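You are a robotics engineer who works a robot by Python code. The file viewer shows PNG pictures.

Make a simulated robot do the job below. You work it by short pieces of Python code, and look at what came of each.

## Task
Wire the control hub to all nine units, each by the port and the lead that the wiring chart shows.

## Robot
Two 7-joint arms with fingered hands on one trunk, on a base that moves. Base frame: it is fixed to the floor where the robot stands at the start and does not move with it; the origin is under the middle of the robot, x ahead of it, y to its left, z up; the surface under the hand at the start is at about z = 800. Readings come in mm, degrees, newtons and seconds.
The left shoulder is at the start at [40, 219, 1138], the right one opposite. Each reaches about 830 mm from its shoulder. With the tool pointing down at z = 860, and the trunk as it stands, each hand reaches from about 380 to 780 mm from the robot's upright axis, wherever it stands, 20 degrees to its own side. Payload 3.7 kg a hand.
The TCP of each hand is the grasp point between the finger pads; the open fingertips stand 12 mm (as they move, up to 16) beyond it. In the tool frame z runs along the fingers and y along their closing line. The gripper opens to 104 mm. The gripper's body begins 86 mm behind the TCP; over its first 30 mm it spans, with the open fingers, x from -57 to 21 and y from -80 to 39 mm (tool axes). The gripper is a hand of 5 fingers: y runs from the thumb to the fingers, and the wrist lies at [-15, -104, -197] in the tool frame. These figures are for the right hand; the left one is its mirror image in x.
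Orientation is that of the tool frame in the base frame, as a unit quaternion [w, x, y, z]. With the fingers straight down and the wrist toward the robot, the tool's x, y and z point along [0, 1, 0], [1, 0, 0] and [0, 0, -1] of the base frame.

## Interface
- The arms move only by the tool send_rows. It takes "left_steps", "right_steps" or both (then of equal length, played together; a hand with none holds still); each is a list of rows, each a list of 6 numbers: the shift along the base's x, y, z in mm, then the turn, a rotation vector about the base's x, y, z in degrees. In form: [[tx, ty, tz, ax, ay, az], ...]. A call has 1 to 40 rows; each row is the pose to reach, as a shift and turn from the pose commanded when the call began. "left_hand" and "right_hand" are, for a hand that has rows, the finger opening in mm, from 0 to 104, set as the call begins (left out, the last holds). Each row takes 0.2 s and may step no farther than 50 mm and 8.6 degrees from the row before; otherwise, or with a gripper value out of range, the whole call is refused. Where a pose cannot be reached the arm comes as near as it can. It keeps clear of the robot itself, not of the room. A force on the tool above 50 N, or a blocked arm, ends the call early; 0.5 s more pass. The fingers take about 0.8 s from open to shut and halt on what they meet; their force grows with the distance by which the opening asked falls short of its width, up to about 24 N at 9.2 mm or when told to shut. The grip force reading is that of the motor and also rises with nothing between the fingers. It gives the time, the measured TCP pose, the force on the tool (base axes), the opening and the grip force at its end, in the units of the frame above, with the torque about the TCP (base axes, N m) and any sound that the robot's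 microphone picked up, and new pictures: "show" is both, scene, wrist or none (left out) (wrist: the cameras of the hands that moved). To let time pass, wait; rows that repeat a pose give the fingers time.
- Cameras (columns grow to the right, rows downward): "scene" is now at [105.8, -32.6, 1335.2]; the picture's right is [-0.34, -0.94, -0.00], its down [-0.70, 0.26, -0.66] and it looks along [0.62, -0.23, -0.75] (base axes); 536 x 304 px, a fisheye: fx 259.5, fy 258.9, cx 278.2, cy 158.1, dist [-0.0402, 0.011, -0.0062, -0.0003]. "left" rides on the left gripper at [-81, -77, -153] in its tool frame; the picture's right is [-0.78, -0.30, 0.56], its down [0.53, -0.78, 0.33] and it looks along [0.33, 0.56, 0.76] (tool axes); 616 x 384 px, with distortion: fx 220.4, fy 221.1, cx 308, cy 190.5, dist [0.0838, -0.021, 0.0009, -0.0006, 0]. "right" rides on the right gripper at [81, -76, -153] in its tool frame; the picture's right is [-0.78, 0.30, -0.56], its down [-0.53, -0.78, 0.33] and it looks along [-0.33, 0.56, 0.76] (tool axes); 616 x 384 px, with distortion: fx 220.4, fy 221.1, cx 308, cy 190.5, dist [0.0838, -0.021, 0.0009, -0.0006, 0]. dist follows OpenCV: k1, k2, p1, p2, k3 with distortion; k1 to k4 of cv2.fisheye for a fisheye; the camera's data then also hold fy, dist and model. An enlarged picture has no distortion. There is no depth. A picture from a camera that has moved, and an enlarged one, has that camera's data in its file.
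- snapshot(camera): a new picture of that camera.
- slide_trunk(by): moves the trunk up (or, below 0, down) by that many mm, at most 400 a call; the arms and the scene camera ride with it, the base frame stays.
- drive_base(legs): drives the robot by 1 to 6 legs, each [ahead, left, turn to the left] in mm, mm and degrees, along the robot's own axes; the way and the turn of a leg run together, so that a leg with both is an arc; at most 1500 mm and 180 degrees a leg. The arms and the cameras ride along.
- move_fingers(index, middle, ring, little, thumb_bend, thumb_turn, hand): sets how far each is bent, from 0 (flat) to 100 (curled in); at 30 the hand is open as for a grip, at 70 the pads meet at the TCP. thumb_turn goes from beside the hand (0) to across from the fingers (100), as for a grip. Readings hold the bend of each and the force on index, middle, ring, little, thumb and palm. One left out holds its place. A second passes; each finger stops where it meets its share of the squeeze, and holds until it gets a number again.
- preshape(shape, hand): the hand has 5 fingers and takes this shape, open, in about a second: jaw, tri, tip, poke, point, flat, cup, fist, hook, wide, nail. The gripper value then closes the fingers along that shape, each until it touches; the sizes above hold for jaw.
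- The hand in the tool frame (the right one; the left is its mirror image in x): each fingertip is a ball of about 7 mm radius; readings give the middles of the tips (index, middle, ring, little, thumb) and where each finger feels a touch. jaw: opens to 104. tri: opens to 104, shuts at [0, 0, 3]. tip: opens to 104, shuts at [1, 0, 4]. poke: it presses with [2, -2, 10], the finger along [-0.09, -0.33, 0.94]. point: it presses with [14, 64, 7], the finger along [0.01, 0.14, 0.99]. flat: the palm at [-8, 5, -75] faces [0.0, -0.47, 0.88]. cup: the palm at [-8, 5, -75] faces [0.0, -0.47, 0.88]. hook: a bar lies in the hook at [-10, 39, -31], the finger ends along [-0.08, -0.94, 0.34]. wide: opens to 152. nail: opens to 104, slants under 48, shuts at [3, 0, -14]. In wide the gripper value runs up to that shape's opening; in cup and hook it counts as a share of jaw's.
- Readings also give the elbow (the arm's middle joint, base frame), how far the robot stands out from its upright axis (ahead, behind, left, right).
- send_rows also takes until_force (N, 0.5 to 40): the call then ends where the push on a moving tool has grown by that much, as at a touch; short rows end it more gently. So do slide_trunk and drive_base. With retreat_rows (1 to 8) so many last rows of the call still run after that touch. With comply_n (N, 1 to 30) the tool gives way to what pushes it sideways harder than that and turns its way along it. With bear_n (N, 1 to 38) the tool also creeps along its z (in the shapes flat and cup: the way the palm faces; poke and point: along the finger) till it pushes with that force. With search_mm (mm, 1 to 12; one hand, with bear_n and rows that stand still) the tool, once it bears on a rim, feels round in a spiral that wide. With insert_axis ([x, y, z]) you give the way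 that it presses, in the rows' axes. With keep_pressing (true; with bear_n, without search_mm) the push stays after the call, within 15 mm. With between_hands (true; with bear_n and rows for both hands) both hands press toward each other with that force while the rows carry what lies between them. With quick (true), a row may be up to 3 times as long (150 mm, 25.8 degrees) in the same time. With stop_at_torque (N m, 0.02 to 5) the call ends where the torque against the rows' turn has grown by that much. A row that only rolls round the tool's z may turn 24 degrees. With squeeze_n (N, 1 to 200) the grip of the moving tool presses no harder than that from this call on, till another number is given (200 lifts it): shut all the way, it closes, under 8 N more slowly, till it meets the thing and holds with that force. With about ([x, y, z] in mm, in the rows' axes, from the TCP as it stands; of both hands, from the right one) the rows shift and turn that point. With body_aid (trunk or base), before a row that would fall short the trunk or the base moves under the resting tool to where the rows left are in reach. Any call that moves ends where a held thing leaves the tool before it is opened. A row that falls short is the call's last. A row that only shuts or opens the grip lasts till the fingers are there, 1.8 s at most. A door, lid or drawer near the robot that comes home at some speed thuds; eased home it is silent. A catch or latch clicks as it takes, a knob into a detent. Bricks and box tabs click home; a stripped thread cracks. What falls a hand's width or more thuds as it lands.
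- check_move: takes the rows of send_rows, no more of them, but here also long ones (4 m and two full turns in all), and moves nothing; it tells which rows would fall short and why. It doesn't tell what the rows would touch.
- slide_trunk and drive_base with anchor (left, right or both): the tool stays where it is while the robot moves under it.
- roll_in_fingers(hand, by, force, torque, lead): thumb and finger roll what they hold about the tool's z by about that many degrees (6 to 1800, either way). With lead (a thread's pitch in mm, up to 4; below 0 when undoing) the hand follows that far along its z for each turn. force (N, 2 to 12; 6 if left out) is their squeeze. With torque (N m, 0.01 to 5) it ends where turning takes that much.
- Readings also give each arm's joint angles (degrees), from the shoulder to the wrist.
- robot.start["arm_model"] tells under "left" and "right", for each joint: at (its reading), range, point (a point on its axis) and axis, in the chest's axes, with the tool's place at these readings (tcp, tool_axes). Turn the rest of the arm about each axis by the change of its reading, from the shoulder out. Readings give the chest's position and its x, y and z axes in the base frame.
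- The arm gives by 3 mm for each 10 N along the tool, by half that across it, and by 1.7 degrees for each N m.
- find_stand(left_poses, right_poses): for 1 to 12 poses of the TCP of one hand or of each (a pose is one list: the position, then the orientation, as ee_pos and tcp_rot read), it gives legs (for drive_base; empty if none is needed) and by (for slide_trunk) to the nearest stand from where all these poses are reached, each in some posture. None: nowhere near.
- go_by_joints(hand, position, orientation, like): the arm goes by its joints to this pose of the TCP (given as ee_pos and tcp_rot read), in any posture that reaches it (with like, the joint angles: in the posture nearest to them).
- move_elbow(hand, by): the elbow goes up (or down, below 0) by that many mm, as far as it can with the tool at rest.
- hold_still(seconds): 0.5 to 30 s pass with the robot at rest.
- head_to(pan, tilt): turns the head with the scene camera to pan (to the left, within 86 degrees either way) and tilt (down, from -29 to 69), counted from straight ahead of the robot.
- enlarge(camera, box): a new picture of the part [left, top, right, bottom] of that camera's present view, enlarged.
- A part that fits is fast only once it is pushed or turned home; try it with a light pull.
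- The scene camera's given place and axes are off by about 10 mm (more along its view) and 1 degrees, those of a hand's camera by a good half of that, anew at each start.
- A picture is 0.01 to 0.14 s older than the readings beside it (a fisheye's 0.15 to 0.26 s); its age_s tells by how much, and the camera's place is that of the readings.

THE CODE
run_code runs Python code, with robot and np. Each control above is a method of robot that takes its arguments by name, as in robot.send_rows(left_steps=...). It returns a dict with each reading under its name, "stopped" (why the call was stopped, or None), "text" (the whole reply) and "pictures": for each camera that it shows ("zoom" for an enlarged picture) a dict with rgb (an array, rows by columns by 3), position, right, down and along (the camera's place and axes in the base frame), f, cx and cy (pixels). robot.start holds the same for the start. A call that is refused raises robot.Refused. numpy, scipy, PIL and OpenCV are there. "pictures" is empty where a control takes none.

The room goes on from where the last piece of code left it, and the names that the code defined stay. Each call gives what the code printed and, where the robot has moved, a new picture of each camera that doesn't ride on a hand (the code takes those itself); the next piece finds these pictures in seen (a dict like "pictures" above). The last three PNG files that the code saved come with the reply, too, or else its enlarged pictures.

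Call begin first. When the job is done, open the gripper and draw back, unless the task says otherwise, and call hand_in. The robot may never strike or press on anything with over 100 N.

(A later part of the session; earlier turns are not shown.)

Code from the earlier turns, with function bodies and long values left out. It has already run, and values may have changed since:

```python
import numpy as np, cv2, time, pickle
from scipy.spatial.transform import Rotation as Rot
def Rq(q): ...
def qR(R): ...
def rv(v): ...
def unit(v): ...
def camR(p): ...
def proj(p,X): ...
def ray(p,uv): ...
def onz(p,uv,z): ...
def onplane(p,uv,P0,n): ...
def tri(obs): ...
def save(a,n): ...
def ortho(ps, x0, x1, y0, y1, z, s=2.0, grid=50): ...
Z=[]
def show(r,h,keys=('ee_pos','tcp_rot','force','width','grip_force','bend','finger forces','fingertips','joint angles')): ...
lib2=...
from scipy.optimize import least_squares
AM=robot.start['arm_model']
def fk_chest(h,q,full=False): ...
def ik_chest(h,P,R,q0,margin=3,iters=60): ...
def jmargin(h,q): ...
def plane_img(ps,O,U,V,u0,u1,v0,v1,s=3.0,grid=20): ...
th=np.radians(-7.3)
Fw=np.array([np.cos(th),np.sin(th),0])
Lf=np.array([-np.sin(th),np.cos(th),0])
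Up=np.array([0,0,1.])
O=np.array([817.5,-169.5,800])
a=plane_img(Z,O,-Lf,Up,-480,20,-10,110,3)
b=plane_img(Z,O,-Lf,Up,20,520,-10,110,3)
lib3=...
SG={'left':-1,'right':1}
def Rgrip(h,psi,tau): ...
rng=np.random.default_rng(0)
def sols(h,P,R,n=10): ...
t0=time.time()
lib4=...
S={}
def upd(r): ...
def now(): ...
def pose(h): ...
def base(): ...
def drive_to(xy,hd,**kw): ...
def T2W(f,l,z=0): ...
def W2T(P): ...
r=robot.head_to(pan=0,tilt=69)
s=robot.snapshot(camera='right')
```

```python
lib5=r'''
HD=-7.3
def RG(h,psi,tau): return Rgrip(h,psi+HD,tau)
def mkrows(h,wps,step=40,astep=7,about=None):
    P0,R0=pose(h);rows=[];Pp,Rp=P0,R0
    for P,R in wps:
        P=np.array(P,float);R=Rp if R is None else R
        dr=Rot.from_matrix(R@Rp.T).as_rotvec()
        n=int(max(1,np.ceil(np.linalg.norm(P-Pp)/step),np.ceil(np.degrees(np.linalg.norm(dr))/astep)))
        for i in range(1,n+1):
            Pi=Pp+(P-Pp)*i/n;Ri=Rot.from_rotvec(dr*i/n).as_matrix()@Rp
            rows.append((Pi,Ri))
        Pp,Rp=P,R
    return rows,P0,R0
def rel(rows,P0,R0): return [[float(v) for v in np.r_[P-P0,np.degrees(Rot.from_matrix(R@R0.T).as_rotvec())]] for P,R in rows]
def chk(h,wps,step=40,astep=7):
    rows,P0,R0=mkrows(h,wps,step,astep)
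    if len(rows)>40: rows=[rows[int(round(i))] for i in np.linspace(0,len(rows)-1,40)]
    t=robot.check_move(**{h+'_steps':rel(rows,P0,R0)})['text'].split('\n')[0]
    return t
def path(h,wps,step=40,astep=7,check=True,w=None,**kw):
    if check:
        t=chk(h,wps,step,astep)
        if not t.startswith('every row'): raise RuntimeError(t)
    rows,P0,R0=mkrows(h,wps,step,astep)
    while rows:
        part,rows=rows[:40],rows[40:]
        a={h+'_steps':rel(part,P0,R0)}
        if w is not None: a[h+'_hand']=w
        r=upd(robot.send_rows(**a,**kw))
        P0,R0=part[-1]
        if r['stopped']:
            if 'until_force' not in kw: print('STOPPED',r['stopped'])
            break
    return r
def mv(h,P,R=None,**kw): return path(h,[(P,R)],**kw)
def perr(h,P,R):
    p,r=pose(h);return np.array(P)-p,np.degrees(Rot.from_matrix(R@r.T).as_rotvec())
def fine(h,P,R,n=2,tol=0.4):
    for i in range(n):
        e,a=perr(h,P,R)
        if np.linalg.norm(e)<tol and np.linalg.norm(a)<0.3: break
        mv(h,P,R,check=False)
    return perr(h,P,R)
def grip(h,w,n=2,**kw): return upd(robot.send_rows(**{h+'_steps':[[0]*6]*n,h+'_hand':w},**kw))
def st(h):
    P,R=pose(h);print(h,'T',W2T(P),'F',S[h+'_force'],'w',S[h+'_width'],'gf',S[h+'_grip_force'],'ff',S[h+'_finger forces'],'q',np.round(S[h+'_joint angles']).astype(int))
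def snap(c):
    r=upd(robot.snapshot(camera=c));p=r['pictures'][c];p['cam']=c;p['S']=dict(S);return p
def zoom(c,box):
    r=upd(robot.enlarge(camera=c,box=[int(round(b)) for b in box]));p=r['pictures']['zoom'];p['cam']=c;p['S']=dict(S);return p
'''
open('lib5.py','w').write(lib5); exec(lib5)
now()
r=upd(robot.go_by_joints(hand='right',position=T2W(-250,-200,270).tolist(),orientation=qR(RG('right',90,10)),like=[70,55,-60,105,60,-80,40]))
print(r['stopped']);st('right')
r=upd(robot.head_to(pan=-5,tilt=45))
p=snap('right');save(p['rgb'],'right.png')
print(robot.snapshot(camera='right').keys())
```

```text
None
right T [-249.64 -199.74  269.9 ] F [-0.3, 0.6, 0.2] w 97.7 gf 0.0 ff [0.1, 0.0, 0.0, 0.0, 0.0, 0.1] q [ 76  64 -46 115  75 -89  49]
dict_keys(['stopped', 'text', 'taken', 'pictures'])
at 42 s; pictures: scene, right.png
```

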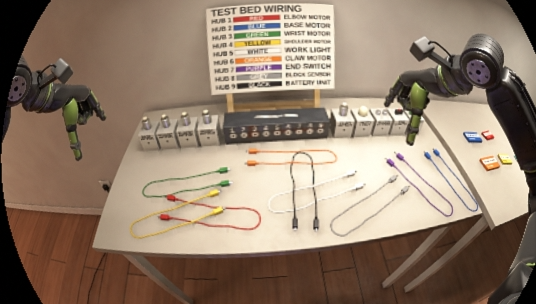

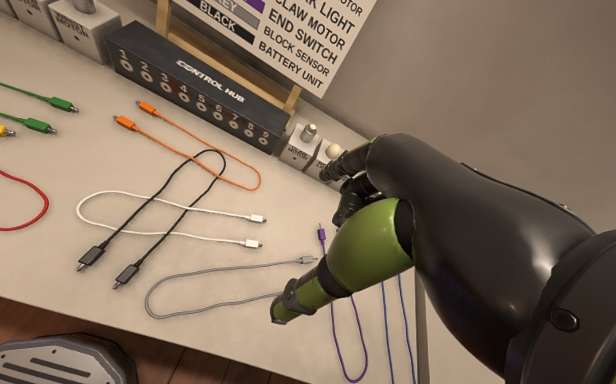

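```python
lib6=r'''
PN=['base','shoulder','elbow','wrist']+['h%d'%i for i in range(1,10)]+['claw','light','block','end','battery']
PU=[-421,-352,-282.5,-213.5]+list(-135.5+33.7*np.arange(9))+[212.5,282,351.5,421,490.5]
PORT={n:T2W(0,-u,34) for n,u in zip(PN,PU)}
SMALL={'h7','h8','block','end'}
def hole_tmpl(r,s):
    n=int(8.5*s);y,x=np.mgrid[-n:n+1,-n:n+1];d=np.hypot(x,y)/s
    return cv2.GaussianBlur((d>r).astype(np.float32),(0,0),0.5*s),(d<8.5).astype(np.float32)
def find_hole(p,name,X,win=13,s=4):
    im=plane_img(p,X,-Lf,Up,-win-9,win+9,-win-9,win+9,s,0)
    g=im.astype(np.float32).mean(2)
    t,m=hole_tmpl(2.6 if name in SMALL else 3.4,s)
    c=cv2.matchTemplate(g,t,cv2.TM_CCOEFF_NORMED,mask=m);c=np.nan_to_num(c,nan=0,posinf=0,neginf=0);c[c>1.001]=0
    j,i=np.unravel_index(np.argmax(c),c.shape)
    if not(0<i<c.shape[1]-1 and 0<j<c.shape[0]-1): return None,0,im
    di=0.5*(c[j,i-1]-c[j,i+1])/(c[j,i-1]-2*c[j,i]+c[j,i+1]);dj=0.5*(c[j-1,i]-c[j+1,i])/(c[j-1,i]-2*c[j,i]+c[j+1,i])
    n=t.shape[0]//2
    u=-win-9+(i+di+n+.5)/s;v=win+9-(j+dj+n+.5)/s
    cv2.circle(im,(int(i+n),int(j+n)),3,(0,255,0),1)
    return X-Lf*u+Up*v,float(c[j,i]),im
def zoom_at(c,p0,X,mm,minpx=None):
    uv=proj(p0,X);d=np.linalg.norm(np.array(X)-p0['position']);H,W=p0['rgb'].shape[:2]
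    if not(5<uv[0]<W-5 and 5<uv[1]<H-5): return None
    hw=max(mm/d*p0['f']*(1.0 if c=='scene' else 1.3),minpx or (32 if c!='scene' else 40))
    hw=min(hw,H/2-1)
    cx=np.clip(uv[0],hw,W-hw);cy=np.clip(uv[1],hw,H-hw)
    return zoom(c,[cx-hw,cy-hw,cx+hw,cy+hw])
OBS=[]
def collect(c,names=None,win=13,thr=0.85):
    p0=snap(c);got=[];ims=[]
    for n in (names or PN):
        X=PORT[n];d=X-p0['position']
        if unit(d)@Fw<0.3: continue
        if c!='scene' and np.linalg.norm(d)>650: continue
        z=zoom_at(c,p0,X,25)
        if z is None: continue
        Y,sc,im=find_hole(z,n,X,win)
        if sc>thr:
            uv=proj(z,Y);R=camR(z)
            got.append((n,R.T@ray(z,uv),W2T(Y)-W2T(X),sc));ims.append(im)
    OBS.append(dict(cam=c,pos=np.array(p0['position']),R=camR(p0),S=dict(S),got=got))
    return got,ims
'''
open('lib6.py','w').write(lib6); exec(lib6)
t0=time.time()
got,ims=collect('right')
for g in got: print(g[0],g[2],round(g[3],2))
got2,ims2=collect('scene')
for g in got2: print(g[0],g[2],round(g[3],2))
print(time.time()-t0)
save(np.hstack(ims[:8]),'d.png')
```

```text
h1 [-0.   -0.28  5.49] 0.98
h2 [ 0.   -1.86  6.72] 0.98
h3 [-0.   -3.19  7.91] 0.98
h4 [-0.   -4.29  9.11] 0.98
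h5 [-0.   -5.13 10.29] 0.99
h7 [ 0.   -6.04 12.58] 0.98
base [0.   2.28 1.19] 0.99
shoulder [-0.    2.24  0.9 ] 0.99
elbow [-0.    2.84  1.11] 1.0
wrist [0.   2.95 1.34] 1.0
h1 [0.   3.03 1.41] 1.0
h2 [0.   3.11 1.53] 0.99
h3 [-0.    3.24  1.51] 0.99
h4 [0.   3.17 1.4 ] 0.99
h5 [0.   3.53 1.81] 0.99
h6 [0.   3.28 1.46] 0.99
h7 [-0.    3.32  1.44] 0.99
h8 [0.   3.49 1.64] 0.99
h9 [-0.    3.52  1.74] 0.99
claw [0.   3.76 2.07] 0.99
light [0.   3.78 2.11] 0.99
block [0.   3.57 2.03] 0.99
end [0.   3.61 2.24] 0.98
22.65650200843811
at 48 s; pictures: d.png
```

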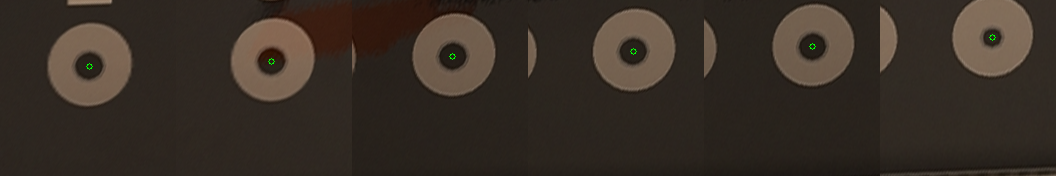

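```python
def Rview(h,psi,tau,lean):
    # lean: fingers lean toward the far side of the table
    return rv(-Lf*lean)@RG(h,psi,tau)
views=[((-220,-120,170),90,10,30),((-260,-330,150),100,0,40),((-200,0,130),110,10,35),((-170,-260,150),60,20,20),((-200,-420,170),75,0,35)]
for (T,psi,tau,lean) in views:
    R=Rview('right',psi,tau,lean);P=T2W(*T)
    t=chk('right',[(P,R)])
    if not t.startswith('every'): print(T,t);continue
    mv('right',P,R);now();st('right')
    got,ims=collect('right',win=15)
    print([(g[0],np.round(g[2][1:],1).tolist()) for g in got])
p=snap('right');save(p['rgb'],'right.png')
```

```text
right T [-220.35 -119.87  169.6 ] F [-0.4, -0.1, 0.2] w 97.7 gf 0.0 ff [0.0, 0.0, 0.1, 0.1, 0.1, 0.0] q [ 50  61 -56 133  16 -64  75]
[('h1', [-0.7, 3.9]), ('h2', [-2.3, 4.6]), ('h3', [-3.6, 5.3]), ('h4', [-4.6, 5.9]), ('h5', [-5.4, 6.6]), ('h7', [-6.4, 7.9]), ('h8', [-6.5, 8.8])]
right T [-260.41 -329.76  150.2 ] F [-0.5, -0.5, 0.8] w 97.7 gf 0.0 ff [0.0, 0.0, 0.0, 0.0, 0.1, 0.0] q [ 36 101 -64 126 -39 -26 121]
[('h2', [4.2, 1.6]), ('h3', [2.4, 2.0]), ('h4', [0.8, 2.3]), ('h5', [-0.7, 2.7]), ('h7', [-3.1, 3.5])]
right T [-199.87    1.21  131.2 ] F [-0.4, -1.6, -0.5] w 97.7 gf 0.1 ff [0.1, 0.0, 0.1, 0.0, 0.1, 0.0] q [ 51  41 -66 123   6 -60  59]
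[('h1', [-2.6, 3.6]), ('h2', [-3.8, 4.1]), ('h3', [-4.7, 4.7]), ('h4', [-5.4, 5.2]), ('h5', [-5.8, 5.9])]
right T [-169.49 -261.96  148.5 ] F [0.4, 0.3, -0.4] w 97.7 gf 0.0 ff [0.0, 0.0, 0.0, 0.0, 0.0, 0.0] q [ 39  71 -43 117  27 -53  92]
[('h4', [-5.4, 10.0]), ('h5', [-6.8, 11.1]), ('h7', [-8.8, 12.8]), ('h8', [-9.1, 13.7])]
right T [-200.31 -419.55  170.  ] F [-0.4, -0.3, 0.5] w 97.7 gf 0.1 ff [0.0, 0.0, 0.1, 0.1, 0.1, 0.1] q [ 30  94 -45 110  10 -26  96]
[]
at 71 s; pictures: scene, right.png
```

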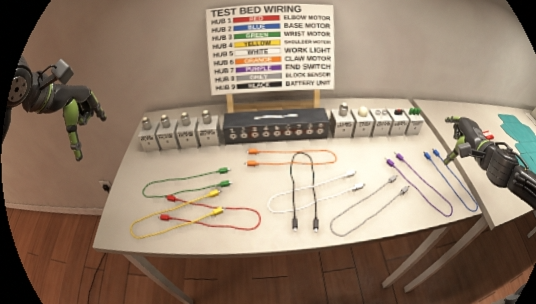

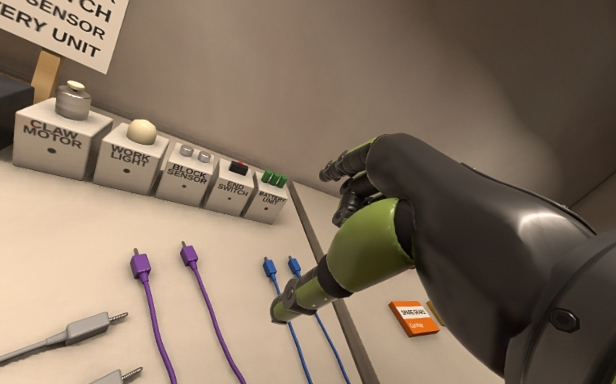

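```python
p0=snap('right');ims=[]
for n in PN[-5:]:
    z=zoom_at('right',p0,PORT[n],25)
    Y,sc,im=find_hole(z,n,PORT[n],15);print(n,Y,sc,z['f'],z['cx'],z['cy'],z['rgb'].shape,proj(p0,PORT[n]),proj(z,PORT[n]));ims.append(im)
save(np.hstack(ims),'d.png');save(z['rgb'],'z.png')
```

```text
claw [ 789.32 -389.45  818.86] 0.4955494701862335 1400.1 1663.5 346.6 (385, 616, 3) [ 81.44 165.5 ] [308.47 196.27]
light [ 780.59 -457.66  820.55] 0.47360238432884216 1367.1 1261.8 237.9 (385, 616, 3) [148.   183.38] [305.01 194.82]
block [ 772.   -524.71  822.11] 0.41884157061576843 1345.3 951.8 153.5 (385, 616, 3) [200.22 197.49] [306.28 194.96]
end [ 763.57 -590.45  823.11] 0.48398905992507935 1337.1 702.8 81.4 (385, 616, 3) [242.23 209.  ] [307.14 192.19]
battery None 0 1338.8 494.8 21.0 (385, 616, 3) [277.06 218.69] [307.57 191.07]
at 74 s; pictures: d.png, z.png
```

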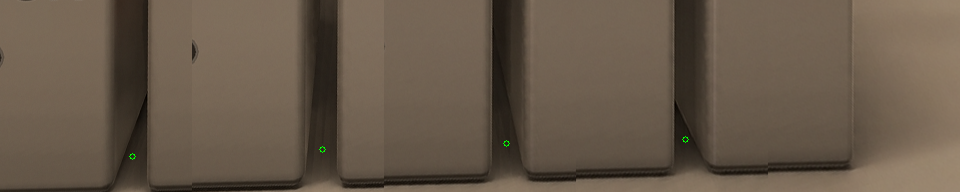

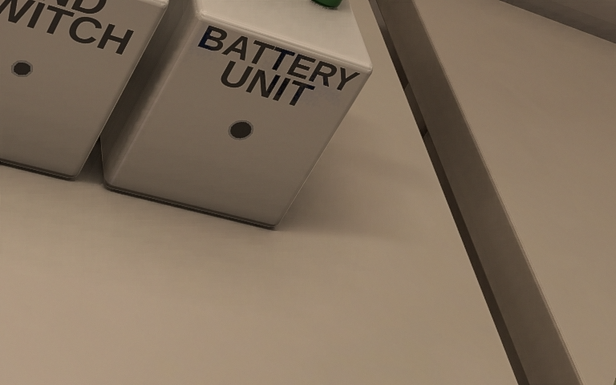

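```python
lib7=r'''
CAL={c:np.zeros(6) for c in('left','right','scene')}
def fix(p):
    # returns a copy of the picture with the calibrated camera pose
    if p.get('fixed'): return p
    c=CAL[p['cam']];R=camR(p);q=dict(p)
    q['position']=np.array(p['position'])+R@c[:3];R=R@rv(c[3:])
    q['right'],q['down'],q['along']=R.T;q['fixed']=True;q['raw']=(np.array(p['position']),camR(p))
    return q
def snap(c):
    r=robot.snapshot(camera=c);p=r['pictures'][c];p['cam']=c;p['S']=dict(S);return fix(p)
def zoom(c,box):
    r=robot.enlarge(camera=c,box=[int(round(b)) for b in box]);p=r['pictures']['zoom'];p['cam']=c;p['S']=dict(S);return fix(p)
def collect(c,names=None,win=8,thr=0.9):
    p0=snap(c);got=[];ims=[]
    for n in (names or PN):
        X=PORT[n];d=X-p0['position']
        if unit(d)@Fw<0.3: continue
        if c!='scene' and np.linalg.norm(d)>600: continue
        z=zoom_at(c,p0,X,25)
        if z is None: continue
        Y,sc,im=find_hole(z,n,X,win)
        if sc>thr:
            uv=proj(z,Y);R=camR(z)
            got.append((n,R.T@ray(z,uv),W2T(Y)-W2T(X),sc));ims.append(im)
    OBS.append(dict(cam=c,pos=p0['raw'][0],R=p0['raw'][1],S=dict(S),got=got))
    return got,ims
def fitcal(obs,verbose=True,perview=True):
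    cams=['left','right','scene'];obs=[o for o in obs if o['got']]
    def ports(x):
        f,l,z,a,pit=x[18:23];u=np.r_[x[23:27],(np.arange(9)-4)*pit,x[27:32]]
        a=np.radians(a);L=np.array([-np.sin(a),np.cos(a),0])
        return {n:np.array([f,l,z])-L*ui for n,ui in zip(PN,u)}
    def res(x,sep=False):
        Pp=ports(x);out=[];per=[]
        for k,o in enumerate(obs):
            c=x[6*cams.index(o['cam']):][:6];e=x[32+6*k:38+6*k]
            pos=o['pos']+o['R']@c[:3]+e[:3];R=rv(e[3:])@o['R']@rv(c[3:]);rr=[]
            for g in o['got']:
                v=R.T@(Pp[g[0]]-pos);rr.append(np.cross(v,g[1]))
            per.append(np.linalg.norm(rr,axis=1));out+=list(np.ravel(rr)/(0.15 if o['cam']!='scene' else 0.3))
            out+=list(e[:3]/0.5)+list(e[3:]/0.1)
        for i,c in enumerate(cams):
            out+=list(x[6*i:6*i+3]/(10 if c=='scene' else 5))+list(x[6*i+3:6*i+6]/(1 if c=='scene' else .6))
        out+=list((x[23:32]-np.array(PU[:4]+PU[-5:]))/50)
        return per if sep else np.array(out)
    x0=np.r_[np.concatenate([CAL[c] for c in cams]),PORT['h5'],HD,33.7,PU[:4],PU[-5:],np.zeros(6*len(obs))]
    s=least_squares(res,x0,loss='soft_l1',f_scale=3);x=s.x
    sd=np.sqrt(np.diag(np.linalg.inv(s.jac.T@s.jac)))
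    if verbose:
        for i,c in enumerate(cams): print(c,x[6*i:6*i+6],sd[6*i:6*i+6])
        print('h5',x[18:23],sd[18:23]);print(x[23:32])
        if perview:
            for k,(o,p) in enumerate(zip(obs,res(x,True))): print(o['cam'],len(p),'max',round(p.max(),2),x[32+6*k:38+6*k])
    for i,c in enumerate(cams): CAL[c]=x[6*i:6*i+6].copy()
    PORT.update(ports(x));return x
'''
open('lib7.py','w').write(lib7); exec(lib7)
x=fitcal(OBS)
got,ims=collect('right');print([(g[0],np.round(g[2][1:],1).tolist()) for g in got])
save(np.hstack(ims),'d.png')
```

```text
left [0. 0. 0. 0. 0. 0.] [5.  5.  5.  0.6 0.6 0.6]
right [-2.77  5.51  6.56  0.13  0.63  0.17] [1.78 1.36 1.64 0.21 0.13 0.1 ]
scene [16.22 -1.08 -5.22  0.13 -0.13 -0.87] [6.93 8.1  2.68 0.59 0.49 0.18]
h5 [ 819.86 -179.57  835.99   -5.83   34.05] [2.07 1.7  1.63 0.19 0.12]
[-420.79 -351.94 -283.18 -214.21  216.19  287.26  358.73  430.26  490.5 ]
right 6 max 0.06 [ 0.05  0.08 -0.04  0.06 -0.01 -0.06]
scene 17 max 0.42 [-0.01 -0.03  0.01 -0.01 -0.    0.01]
right 7 max 0.09 [ 0.42  0.29 -0.02  0.02 -0.06  0.05]
right 5 max 0.13 [-0.02 -0.29  0.25 -0.09 -0.07 -0.01]
right 5 max 0.1 [-0.31 -0.12 -0.07 -0.03  0.06 -0.03]
right 4 max 0.06 [-0.12  0.08 -0.13  0.02  0.04  0.  ]
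[]
Traceback (most recent call last):
  File "code12", line 62, in <module>
    save(np.hstack(ims),'d.png')
         ~~~~~~~~~^^^^^
ValueError: need at least one array to concatenate
at 76 s; pictures: 188_zoom.png, 189_zoom.png, 190_zoom.png
```

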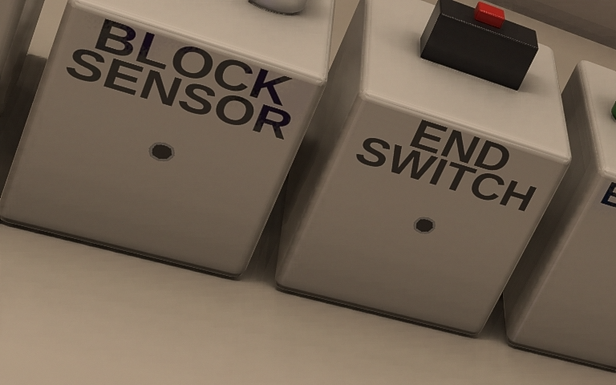

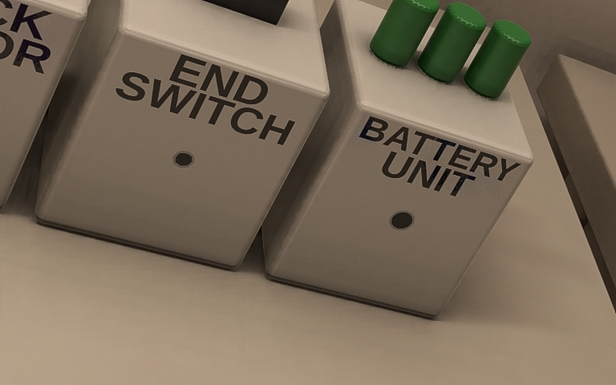

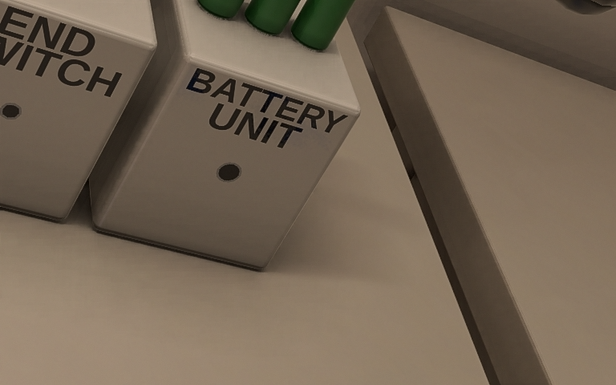

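```python
def settable(x):
    global O,Fw,Lf,HD
    HD=float(x[21]);a=np.radians(HD);Fw=np.array([np.cos(a),np.sin(a),0]);Lf=np.array([-np.sin(a),np.cos(a),0]);O=np.array([x[18],x[19],x[20]-35])
def tiny(): save(np.zeros((8,8,3),np.uint8),'t.png')
settable(x)
def pg(got): print([(g[0],np.round(g[2][1:],1).tolist()) for g in got])
got,ims=collect('right',win=18);pg(got)
for (T,psi,tau,lean) in [((-200,-330,170),90,0,35),((-200,-200,130),110,0,40),((-150,-330,150),65,15,20)]:
    R=Rview('right',psi,tau,lean);P=T2W(*T)
    t=chk('right',[(P,R)])
    if not t.startswith('every'): print(T,t);continue
    mv('right',P,R);now();st('right')
    got,ims=collect('right',win=15);pg(got)
x=fitcal(OBS);settable(x);tiny()
```

```text
[]
right T [-200.11 -330.57  169.71] F [0.7, 0.3, 0.2] w 97.7 gf 0.0 ff [0.0, 0.1, 0.0, 0.1, 0.0, 0.0] q [ 31  88 -42 114  17 -25  72]
[('h5', [0.3, -1.0]), ('h7', [0.3, -0.9])]
right T [-199.92 -199.58  131.41] F [0.2, -1.0, 0.3] w 97.7 gf 0.0 ff [0.0, 0.1, 0.1, 0.0, 0.0, 0.1] q [ 33  73 -49 121   0 -30  62]
[('h1', [0.1, 0.5]), ('h2', [0.0, 0.6]), ('h3', [-0.1, 0.5]), ('h4', [-0.1, 0.5]), ('h5', [-0.1, 0.5]), ('h7', [-0.1, 0.6])]
right T [-149.01 -329.88  148.31] F [-0.2, -0.6, 0.2] w 97.7 gf 0.1 ff [0.0, 0.0, 0.0, 0.0, 0.0, 0.0] q [ 45  73 -45 100  45 -42  66]
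[('h7', [-0.9, -0.5])]
left [0. 0. 0. 0. 0. 0.] [5.  5.  5.  0.6 0.6 0.6]
right [-2.41  5.06  6.39  0.01  0.6   0.16] [1.68 1.15 1.51 0.17 0.12 0.08]
scene [16.45 -0.99 -5.16  0.12 -0.12 -0.86] [6.91 8.1  2.41 0.59 0.49 0.16]
h5 [ 819.27 -179.96  836.03   -5.85   34.03] [1.88 1.48 1.49 0.16 0.1 ]
[-420.54 -351.73 -283.01 -214.09  216.07  287.1   358.52  430.02  490.5 ]
right 6 max 0.06 [ 0.03  0.05 -0.02  0.06 -0.01 -0.06]
scene 17 max 0.43 [-0.01 -0.03  0.01 -0.01 -0.    0.01]
right 7 max 0.08 [ 0.4   0.23  0.01  0.01 -0.06  0.04]
right 5 max 0.15 [-0.08 -0.33  0.29 -0.09 -0.07  0.01]
right 5 max 0.1 [-0.35 -0.16 -0.06 -0.03  0.06 -0.04]
right 4 max 0.05 [-0.09  0.   -0.2  -0.    0.06 -0.01]
right 2 max 0.04 [ 0.06 -0.07  0.15  0.02 -0.05 -0.02]
right 6 max 0.06 [ 0.11  0.17 -0.21 -0.02  0.05  0.  ]
right 1 max 0.01 [-0.06  0.14  0.03  0.03  0.    0.03]
at 91 s; pictures: scene, t.png
```

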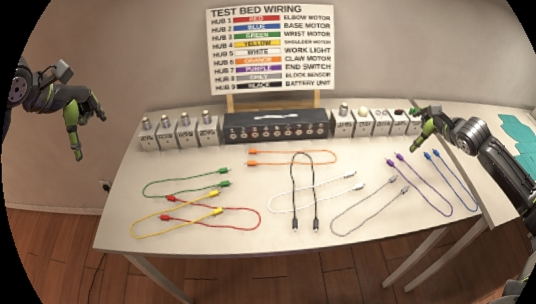

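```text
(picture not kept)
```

```python
lib8=r'''
def find_hole(p,name,X,win=13,s=4):
    im=plane_img(p,X,-Lf,Up,-win-7,win+7,-win-7,win+7,s,0)
    g=im.astype(np.float32).mean(2)
    n=int(6.5*s);y,x=np.mgrid[-n:n+1,-n:n+1];d=np.hypot(x,y)/s
    t=cv2.GaussianBlur((d>(2.6 if name in SMALL else 3.4)).astype(np.float32),(0,0),0.5*s)
    c=cv2.matchTemplate(g,t,cv2.TM_CCOEFF_NORMED)
    j,i=np.unravel_index(np.argmax(c),c.shape)
    if not(0<i<c.shape[1]-1 and 0<j<c.shape[0]-1): return None,0,im
    di=0.5*(c[j,i-1]-c[j,i+1])/(c[j,i-1]-2*c[j,i]+c[j,i+1]);dj=0.5*(c[j-1,i]-c[j+1,i])/(c[j-1,i]-2*c[j,i]+c[j+1,i])
    u=-win-7+(i+di+n+.5)/s;v=win+7-(j+dj+n+.5)/s
    cv2.circle(im,(int(i+n),int(j+n)),3,(0,255,0),1)
    return X-Lf*u+Up*v,float(c[j,i]),im
'''
open('lib8.py','w').write(lib8); exec(lib8)
p0=snap('right');ims=[]
for n in PN[-10:]:
    z=zoom_at('right',p0,PORT[n],25)
    if z is None: continue
    Y,sc,im=find_hole(z,n,PORT[n],15);print(n,None if Y is None else W2T(Y)-W2T(PORT[n]),sc);ims.append(im)
save(np.hstack(ims),'d.png');save(p0['rgb'],'right.png')
```

```text
h7 [-0.   -0.58  0.08] 0.9763305187225342
h8 [ 0.   -0.62  0.16] 0.8438572287559509
h9 [ 0.    1.62 -7.81] 0.34930720925331116
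claw None 0
light [ 0.    1.37 -5.3 ] 0.5218725800514221
block None 0
end [-0.    6.15 -9.91] 0.4096006751060486
battery None 0
at 94 s; pictures: d.png, right.png
```

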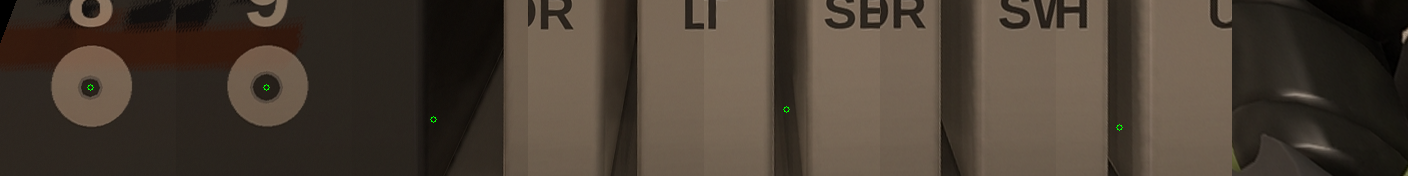

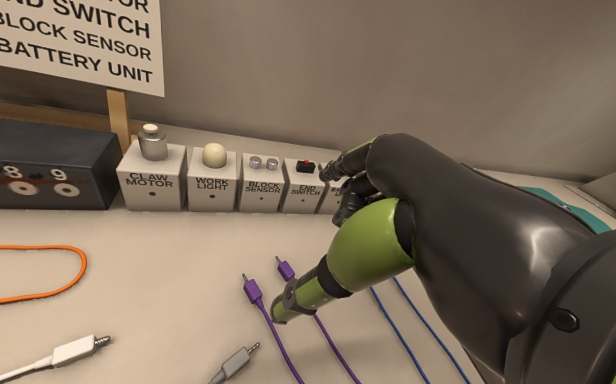

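```python
for o in OBS:
    if o['cam']=='right':
        o['got']=[('h%d'%(int(g[0][1])+1),)+g[1:] for g in o['got']]
for n in PN: PORT[n]=PORT[n]+Lf*34
x=fitcal(OBS,perview=False);settable(x)
got,ims=collect('right',win=12);pg(got)
for (T,psi,tau,lean) in [((-200,-430,170),75,0,35),((-220,-330,130),105,0,40),((-190,-130,150),80,15,25)]:
    R=Rview('right',psi,tau,lean);P=T2W(*T)
    t=chk('right',[(P,R)])
    if not t.startswith('every'): print(T,t);continue
    mv('right',P,R);now();st('right')
    got,ims=collect('right',win=12);pg(got)
x=fitcal(OBS);settable(x);tiny()
```

```text
left [0. 0. 0. 0. 0. 0.] [5.  5.  5.  0.6 0.6 0.6]
right [-2.11  5.14  6.31  0.01  0.6   0.15] [1.68 1.15 1.51 0.17 0.12 0.08]
scene [-4.33  0.75 -8.52  0.05 -0.99 -0.96] [6.48 8.1  2.37 0.59 0.46 0.16]
h5 [ 822.36 -146.46  836.22   -5.84   34.01] [1.87 1.54 1.49 0.16 0.1 ]
[-423.53 -353.74 -284.22 -214.67  215.17  285.46  355.96  426.33  490.5 ]
[('h8', [-0.6, 0.0]), ('h9', [-0.6, 0.1]), ('claw', [-0.6, 0.2]), ('light', [-0.3, 0.3]), ('block', [0.3, 0.4]), ('end', [0.8, 0.4])]
right T [-201.07 -430.93  171.08] F [-0.7, 0.8, -0.1] w 97.7 gf 0.0 ff [0.1, 0.0, 0.1, 0.1, 0.0, 0.0] q [ 31  91 -45 108  12 -26  91]
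[('claw', [1.0, 1.8]), ('light', [1.2, 1.7]), ('block', [1.8, 1.6]), ('end', [2.3, 1.6]), ('battery', [-3.2, 1.7])]
right T [-219.94 -329.02  129.78] F [-0.4, 0.2, 0.0] w 97.7 gf 0.0 ff [0.0, 0.1, 0.1, 0.1, 0.1, 0.0] q [ 27  89 -50 116 -30 -18 104]
[('h3', [-0.7, 1.7]), ('h4', [-0.7, 1.6]), ('h5', [-0.6, 1.5]), ('h6', [-0.6, 1.6]), ('h7', [-0.5, 1.5]), ('h8', [-0.4, 1.5]), ('h9', [-0.3, 1.5]), ('claw', [0.1, 1.4]), ('light', [0.6, 1.4]), ('block', [1.3, 1.3]), ('end', [2.0, 1.1])]
right T [-188.17 -130.46  149.28] F [-0.7, 0.3, 0.2] w 97.7 gf 0.0 ff [0.0, 0.0, 0.0, 0.0, 0.0, 0.0] q [ 50  54 -56 124  18 -64  80]
[('wrist', [1.5, -0.7]), ('h1', [0.7, -0.5]), ('h2', [0.5, -0.5]), ('h3', [0.3, -0.4]), ('h4', [0.1, -0.4]), ('h5', [0.0, -0.4]), ('h6', [-0.1, -0.4]), ('h7', [-0.2, -0.4]), ('h8', [-0.2, -0.3]), ('h9', [-0.3, -0.3]), ('claw', [-0.3, -0.2])]
left [0. 0. 0. 0. 0. 0.] [5.  5.  5.  0.6 0.6 0.6]
right [-2.92  5.64  6.06  0.12  0.63  0.12] [1.41 0.92 1.36 0.13 0.09 0.07]
scene [ 0.66  0.48 -8.75  0.02 -1.37 -1.08] [2.42 8.09 2.01 0.59 0.18 0.14]
h5 [ 822.05 -145.83  836.39   -5.7    33.99] [1.71 1.37 1.35 0.13 0.08]
[-424.43 -354.33 -284.55 -214.85  214.95  284.96  355.01  424.97  494.99]
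right 6 max 0.04 [ 0.02  0.02 -0.08  0.02  0.01 -0.04]
scene 17 max 0.25 [-0.02  0.    0.01  0.   -0.    0.02]
right 7 max 0.05 [ 0.34  0.18  0.06 -0.   -0.07  0.05]
right 5 max 0.17 [-0.1  -0.39  0.42 -0.07 -0.12  0.01]
right 5 max 0.11 [-0.4  -0.2   0.   -0.04  0.05 -0.04]
right 4 max 0.06 [-0.19 -0.05 -0.05  0.    0.04  0.01]
right 2 max 0.06 [ 0.1  -0.05  0.3   0.04 -0.1  -0.02]
right 6 max 0.06 [ 0.1   0.14 -0.04 -0.    0.    0.01]
right 1 max 0.02 [-0.01  0.2   0.12  0.05 -0.02  0.04]
right 6 max 0.06 [ 0.03  0.34  0.05  0.06 -0.01  0.02]
right 5 max 0.08 [ 0.12 -0.23 -0.49 -0.03  0.09 -0.06]
right 11 max 0.13 [-0.56  0.06 -0.   -0.03  0.06  0.01]
right 11 max 0.08 [ 0.54 -0.01 -0.32  0.01 -0.01 -0.03]
at 107 s; pictures: scene, t.png
```

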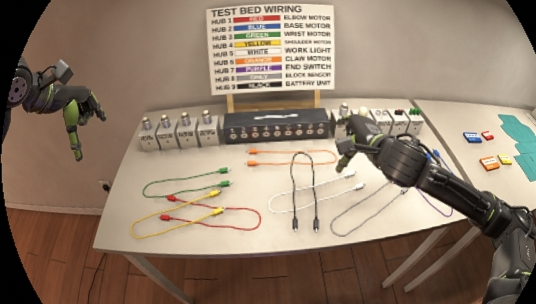

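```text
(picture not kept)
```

```python
PU[:]=[-425,-355,-285,-215]+list((np.arange(9)-4)*34.)+[215,285,355,425,495]
def views(h,V,win=12):
    for (T,psi,tau,lean) in V:
        R=Rview(h,psi,tau,lean);P=T2W(*T)
        t=chk(h,[(P,R)])
        if not t.startswith('every'): print(T,t);continue
        mv(h,P,R);now();st(h)
        got,ims=collect(h,win=win);pg(got)
views('right',[((-150,-170,110),40,25,0),((-150,-200,70),0,25,0),((-130,-330,70),0,30,0)])
p=snap('right');save(p['rgb'],'right.png')
views('right',[((-280,-380,200),60,15,0)])
views('left',[((-220,330,170),-90,0,35),((-220,120,170),-90,10,30),((-200,30,130),-110,10,35),((-170,260,150),-60,20,20),((-150,200,110),-40,25,0),((-150,200,70),0,25,0),((-130,330,70),0,30,0)],15)
p=snap('left');save(p['rgb'],'left.png')
```

```text
right T [-152.03 -169.91  111.01] F [0.7, -0.5, 0.9] w 97.7 gf 0.0 ff [0.0, 0.1, 0.0, 0.0, 0.1, 0.1] q [ 53  40 -50 107  25 -93 101]
[('h4', [0.2, -0.1]), ('h5', [0.2, -0.1]), ('h6', [-0.0, -0.0]), ('h7', [-0.0, 0.0]), ('h8', [-0.0, 0.1]), ('h9', [0.1, 0.1]), ('claw', [0.2, 0.3]), ('light', [0.4, 0.4]), ('block', [0.7, 0.5]), ('end', [1.1, 0.7]), ('battery', [1.6, 0.8])]
right T [-149.45 -198.8    69.61] F [0.1, -0.4, -0.2] w 97.7 gf 0.1 ff [0.1, 0.1, 0.0, 0.0, 0.1, 0.0] q [  52   26  -52   92    9 -115  128]
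[('h8', [0.4, 3.0]), ('h9', [0.8, 3.0]), ('claw', [1.7, 3.1]), ('light', [2.6, 3.1]), ('block', [3.5, 3.0]), ('end', [4.5, 3.0]), ('battery', [5.7, 3.1])]
right T [-130.1  -331.23   70.91] F [0.3, 0.1, 0.0] w 97.7 gf 0.0 ff [0.0, 0.0, 0.0, 0.1, 0.1, 0.1] q [ 48  41 -45  90  12 -97 123]
[('claw', [-0.2, 1.0]), ('light', [0.3, 1.1]), ('block', [0.8, 1.1]), ('end', [1.2, 1.1]), ('battery', [1.9, 1.2])]
right T [-279.43 -379.6   200.01] F [0.2, 0.6, -0.3] w 97.7 gf 0.1 ff [0.1, 0.0, 0.0, 0.0, 0.1, 0.1] q [ 40  91 -31 114  72 -65  62]
[('h8', [0.5, 1.0]), ('h9', [0.6, 1.0]), ('claw', [0.7, 0.8]), ('light', [0.9, 0.6]), ('block', [1.1, 0.4]), ('end', [1.3, 0.2]), ('battery', [1.6, 0.0])]
left T [-221.08  328.59  168.31] F [1.2, 0.7, 0.5] w 96.6 gf 0.0 ff [0.1, 0.1, 0.0, 0.0, 0.0, 0.0] q [ 63  78 -77 135   5 -58  85]
[('base', [-6.1, 8.4]), ('shoulder', [-5.4, 7.2]), ('elbow', [-5.3, 6.2]), ('wrist', [-5.4, 5.1]), ('h1', [-5.4, 3.8]), ('h2', [-5.4, 3.2]), ('h3', [-5.5, 2.7]), ('h4', [-5.5, 2.2]), ('h5', [-5.7, 1.8]), ('h6', [-5.8, 1.1])]
left T [-218.94  118.87  171.01] F [0.7, -0.2, 0.5] w 96.6 gf 0.1 ff [0.0, 0.1, 0.1, 0.0, 0.1, 0.1] q [ 69  40 -79 130  10 -84  88]
[('wrist', [-5.2, 9.6]), ('h1', [-4.7, 8.7]), ('h2', [-4.6, 8.4]), ('h3', [-4.4, 8.1]), ('h4', [-4.2, 7.6]), ('h5', [-4.1, 7.3]), ('h6', [-4.1, 7.0]), ('h7', [-4.0, 6.5]), ('h8', [-4.0, 6.2]), ('h9', [-4.0, 5.8]), ('claw', [-4.1, 5.0]), ('light', [-4.2, 4.2])]
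left T [-200.24   31.19  128.51] F [-0.5, -0.6, -1.0] w 96.6 gf 0.1 ff [0.1, 0.0, 0.1, 0.0, 0.0, 0.1] q [ 69  29 -87 118   3 -71  77]
[('shoulder', [-9.2, 9.9]), ('elbow', [-8.9, 9.3]), ('wrist', [-8.6, 8.6]), ('h3', [-8.1, 7.1]), ('h4', [-8.1, 6.8]), ('h5', [-8.1, 6.5]), ('h6', [-8.1, 6.1]), ('h7', [-8.3, 5.7]), ('h8', [-8.4, 5.4]), ('h9', [-8.5, 5.1]), ('claw', [-9.0, 4.4]), ('light', [-9.6, 3.7]), ('block', [-10.4, 2.9]), ('end', [-11.3, 2.3])]
left T [-169.21  258.9   152.31] F [0.0, 0.4, -0.4] w 96.6 gf 0.0 ff [0.0, 0.1, 0.1, 0.0, 0.0, 0.0] q [ 61  58 -68 124  18 -74 108]
[('shoulder', [-2.5, 12.7]), ('elbow', [-1.5, 11.9]), ('wrist', [-0.6, 11.0]), ('h1', [0.5, 9.9]), ('h2', [1.0, 9.5]), ('h3', [1.5, 9.0]), ('h4', [1.9, 8.7]), ('h5', [2.4, 8.3]), ('h6', [2.8, 7.8])]
left T [-150.79  201.25  109.11] F [-1.2, 0.7, -0.1] w 96.6 gf 0.0 ff [0.1, 0.0, 0.1, 0.1, 0.0, 0.0] q [ 64  36 -67 107  27 -97 118]
[('wrist', [-2.3, 14.9]), ('h1', [0.3, 13.2]), ('h2', [1.3, 12.5]), ('h3', [2.4, 11.8]), ('h4', [3.3, 11.1]), ('h5', [4.0, 10.4])]
left T [-150.37  199.08   69.71] F [-0.8, 0.8, -0.4] w 96.6 gf 0.1 ff [0.0, 0.0, 0.1, 0.0, 0.1, 0.1] q [  72   20  -82   87   36 -116  157]
[('shoulder', [-3.7, 14.3]), ('elbow', [-0.9, 13.0]), ('wrist', [1.5, 11.5]), ('h1', [3.9, 9.8]), ('h2', [4.8, 9.3])]
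left T [-128.32  329.51   70.31] F [-0.5, -1.0, -1.2] w 96.6 gf 0.0 ff [0.0, 0.1, 0.0, 0.0, 0.0, 0.0] q [  72   40  -83   94   32 -103  152]
[('base', [2.2, 8.2]), ('shoulder', [4.0, 6.7]), ('elbow', [5.0, 5.3]), ('wrist', [5.4, 3.8])]
at 151 s; pictures: scene, right.png, left.png
```

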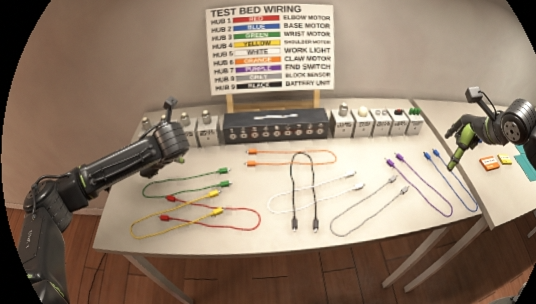

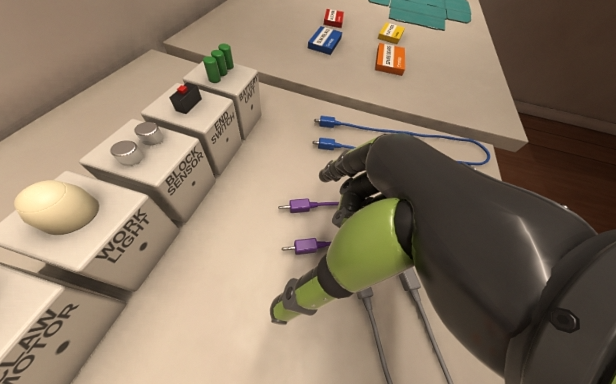

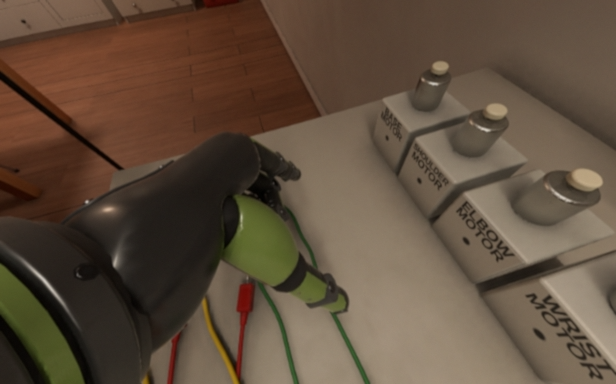

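```python
mv('left',T2W(-260,430,200),RG('left',-60,15));now()
r=upd(robot.head_to(pan=15,tilt=35));got,ims=collect('scene')
r=upd(robot.head_to(pan=-20,tilt=50));got,ims=collect('scene')
x=fitcal(OBS);settable(x);tiny()
pickle.dump((OBS,CAL,PORT,x),open('cal.pkl','wb'))
```

```text
left [-2.41  6.37  2.95 -0.6   0.19 -0.59] [0.61 0.61 0.72 0.09 0.08 0.06]
right [-3.04  6.49  6.9   0.24  0.58  0.07] [0.54 0.47 0.68 0.07 0.06 0.04]
scene [ 2.39  2.32 -8.71  0.11 -1.53 -1.19] [0.88 1.89 1.04 0.14 0.08 0.07]
h5 [ 822.51 -145.36  835.34   -5.56   34.02] [0.45 0.35 0.7  0.07 0.03]
[-425.   -355.09 -285.08 -215.11  215.19  285.26  355.37  425.45  495.57]
right 6 max 0.04 [ 0.09  0.   -0.1  -0.02 -0.   -0.02]
scene 17 max 0.25 [ 0.01  0.02  0.    0.   -0.    0.  ]
right 7 max 0.05 [ 0.17  0.22  0.06  0.01 -0.04  0.07]
right 5 max 0.16 [-0.13 -0.39  0.37 -0.05 -0.1   0.01]
right 5 max 0.15 [-0.68 -0.1  -0.05 -0.03  0.09 -0.02]
right 4 max 0.06 [-0.21 -0.04 -0.01  0.    0.04  0.02]
right 2 max 0.05 [ 0.1  -0.01  0.31  0.05 -0.1  -0.01]
right 6 max 0.05 [ 0.03  0.22 -0.13  0.02  0.03  0.03]
right 1 max 0.02 [ 0.05  0.19  0.19  0.05 -0.05  0.03]
right 6 max 0.05 [ 0.27  0.33 -0.01  0.06 -0.05  0.04]
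right 5 max 0.11 [ 0.37 -0.2  -0.6  -0.01  0.07 -0.05]
right 11 max 0.13 [-0.54  0.08 -0.1  -0.01  0.08  0.01]
right 11 max 0.08 [ 0.36 -0.   -0.3   0.02  0.01  0.  ]
right 11 max 0.04 [ 0.16  0.13 -0.05  0.01 -0.02 -0.04]
right 7 max 0.04 [-0.56 -0.22 -0.43 -0.01  0.12 -0.02]
right 5 max 0.06 [ 0.05 -0.08  0.19  0.03 -0.03 -0.02]
right 7 max 0.06 [-0.27 -0.22  0.26 -0.17  0.01  0.02]
left 10 max 0.1 [ 0.13  0.03  0.14 -0.1  -0.05  0.01]
left 12 max 0.09 [ 0.43 -0.75 -0.18  0.07 -0.04 -0.04]
left 14 max 0.1 [ 0.31  0.77 -0.2   0.04  0.02  0.01]
left 9 max 0.08 [-0.31 -0.04  0.27  0.06 -0.   -0.09]
left 6 max 0.06 [-0.18  0.39 -0.26  0.03  0.07  0.09]
left 5 max 0.04 [-0.23  0.03 -0.32 -0.02  0.07  0.01]
left 4 max 0.08 [ 0.52 -0.36  1.1  -0.05 -0.19  0.03]
scene 18 max 0.22 [ 0.03 -0.02 -0.02 -0.01 -0.    0.02]
scene 18 max 0.25 [-0.04  0.01  0.03  0.01 -0.   -0.  ]
at 163 s; pictures: scene, t.png
```

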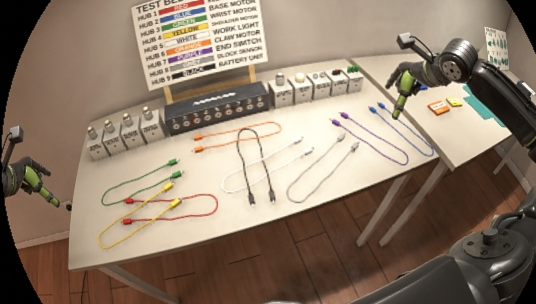

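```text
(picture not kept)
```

```python
lib9=r'''
def look(X):
    b=base();d=np.array(X)-np.array([S['chest position'][0]+100*np.cos(np.radians(b[2])),S['chest position'][1]+100*np.sin(np.radians(b[2])),S['chest position'][2]+210])
    pan=np.degrees(np.arctan2(d[1],d[0]))-b[2];tilt=np.degrees(np.arctan2(-d[2],np.hypot(d[0],d[1])))
    r=upd(robot.head_to(pan=float(np.clip(pan,-80,80)),tilt=float(np.clip(tilt,-20,66))));return r
def tview(ps,f0,f1,l0,l1,z,s=1.5,grid=50):
    # top view in table axes: up = forward, right = u = -l ; labels are u
    return plane_img(ps,T2W(0,0,z),-Lf,Fw,-l1,-l0,f0,f1,s,grid)
def tiles(f0,f1,l0,l1,z=8,size=88):
    p0=snap('scene');g=np.array([T2W(f,l,z) for f in np.linspace(f0,f1,12) for l in np.linspace(l0,l1,24)])
    uv=proj(p0,g);uv=uv[(uv[:,0]>0)&(uv[:,0]<536)&(uv[:,1]>0)&(uv[:,1]<304)];lo=uv.min(0)-4;hi=uv.max(0)+4;Z=[];stp=size-14
    for v in np.arange(lo[1],hi[1],stp):
        for u in np.arange(lo[0],hi[0],stp):
            if ((uv[:,0]>u)&(uv[:,0]<u+size)&(uv[:,1]>v)&(uv[:,1]<v+size)).any():
                u=np.clip(u,0,536-size);v2=np.clip(v,0,304-size);Z.append(zoom('scene',[u,v2,u+size,v2+size]))
    return Z
def overview(f0=-420,f1=70,l0=-600,l1=500,z=8,s=1.3,name='top.png'):
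    Z=tiles(f0,f1,l0,l1,z);save(tview(Z,f0,f1,l0,l1,z,s),name);return Z
def virt(c,X,mm,px=500,up=None,gain=True):
    # a virtual pinhole view aimed at X, +-mm wide, made from an enlarged picture
    p0=snap(c);z=zoom_at(c,p0,X,mm*1.15)
    if z is None: return None
    return reaim(z,X,mm,px,up,gain)
def reaim(z,X,mm,px=500,up=None,gain=True):
    a=np.array(X)-z['position'];d=np.linalg.norm(a);a=a/d
    up=Up if up is None else up
    r=unit(np.cross(a,up));dn=np.cross(a,r);f=px/2*d/mm
    u,v=np.meshgrid(np.arange(px)-(px-1)/2,np.arange(px)-(px-1)/2)
    G=z['position']+(a*f+u[...,None]*r+v[...,None]*dn)
    uv=proj(z,G).astype(np.float32);im=cv2.remap(z['rgb'],uv[...,0],uv[...,1],cv2.INTER_CUBIC)
    if gain: im=np.clip(255*(im/max(np.percentile(im,99.5),60))**0.8,0,255).astype(np.uint8)
    return dict(rgb=im,position=z['position'],right=r,down=dn,along=a,f=f,cx=(px-1)/2,cy=(px-1)/2,cam=z['cam'],fixed=True,S=z['S'])
def ticks(im,step=50):
    im=im.copy()
    for i in range(0,im.shape[1],step):
        cv2.line(im,(i,0),(i,6),(0,255,255),1);cv2.putText(im,str(i),(i+2,14),0,0.33,(0,255,255),1)
    for i in range(step,im.shape[0],step):
        cv2.line(im,(0,i),(6,i),(0,255,255),1);cv2.putText(im,str(i),(8,i+4),0,0.33,(0,255,255),1)
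    return im
'''
open('lib9.py','w').write(lib9); exec(lib9)
look(T2W(-170,-50,0))
Z=overview()
```

```text
at 168 s; pictures: scene, top.png
```

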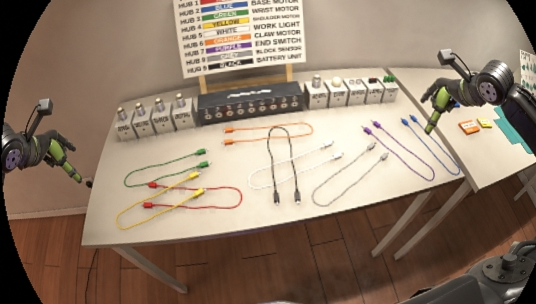

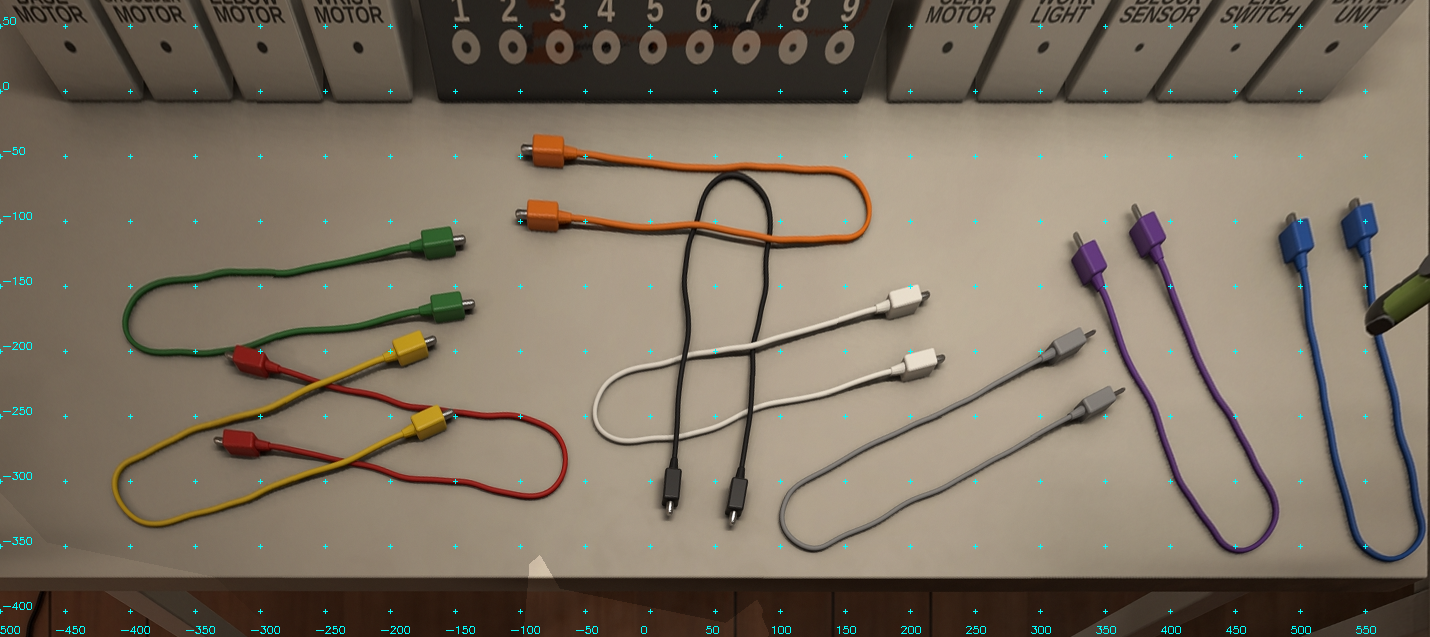

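```python
P=T2W(-300,-330,380);R=RG('right',125,10)
print(chk('right',[(P,R)]))
mv('right',P,R,w=30);now();look(P);st('right')
P,R=pose('right')
z=zoom_at('scene',snap('scene'),P-R[:,2]*50,100)
print(R.T@unit(P-z['position']))
a=plane_img(z,P,R[:,1],-R[:,2],-90,90,-20,140,3.5,10)
a=np.clip(255*(a/255.)**0.6,0,255).astype(np.uint8)
save(a,'side.png')
v=virt('right',P,40,up=-R[:,2]);save(v['rgb'],'tips.png')
print(S['right_fingertips'])
```

```text
every row is in reach
right T [-298.98 -328.64  378.36] F [-0.3, -0.2, -0.7] w 30.4 gf 0.0 ff [0.0, 0.1, 0.0, 0.1, 0.1, 0.0] q [  84   63  -30   83   99 -109   -7]
[-0.94  0.2   0.26]
[[-0.1, 22.0, 3.6], [-8.9, -4.2, -47.4], [-24.8, -7.4, -56.0], [-37.4, -7.6, -62.1], [-0.1, -22.8, 3.2]]
at 176 s; pictures: scene, side.png, tips.png
```

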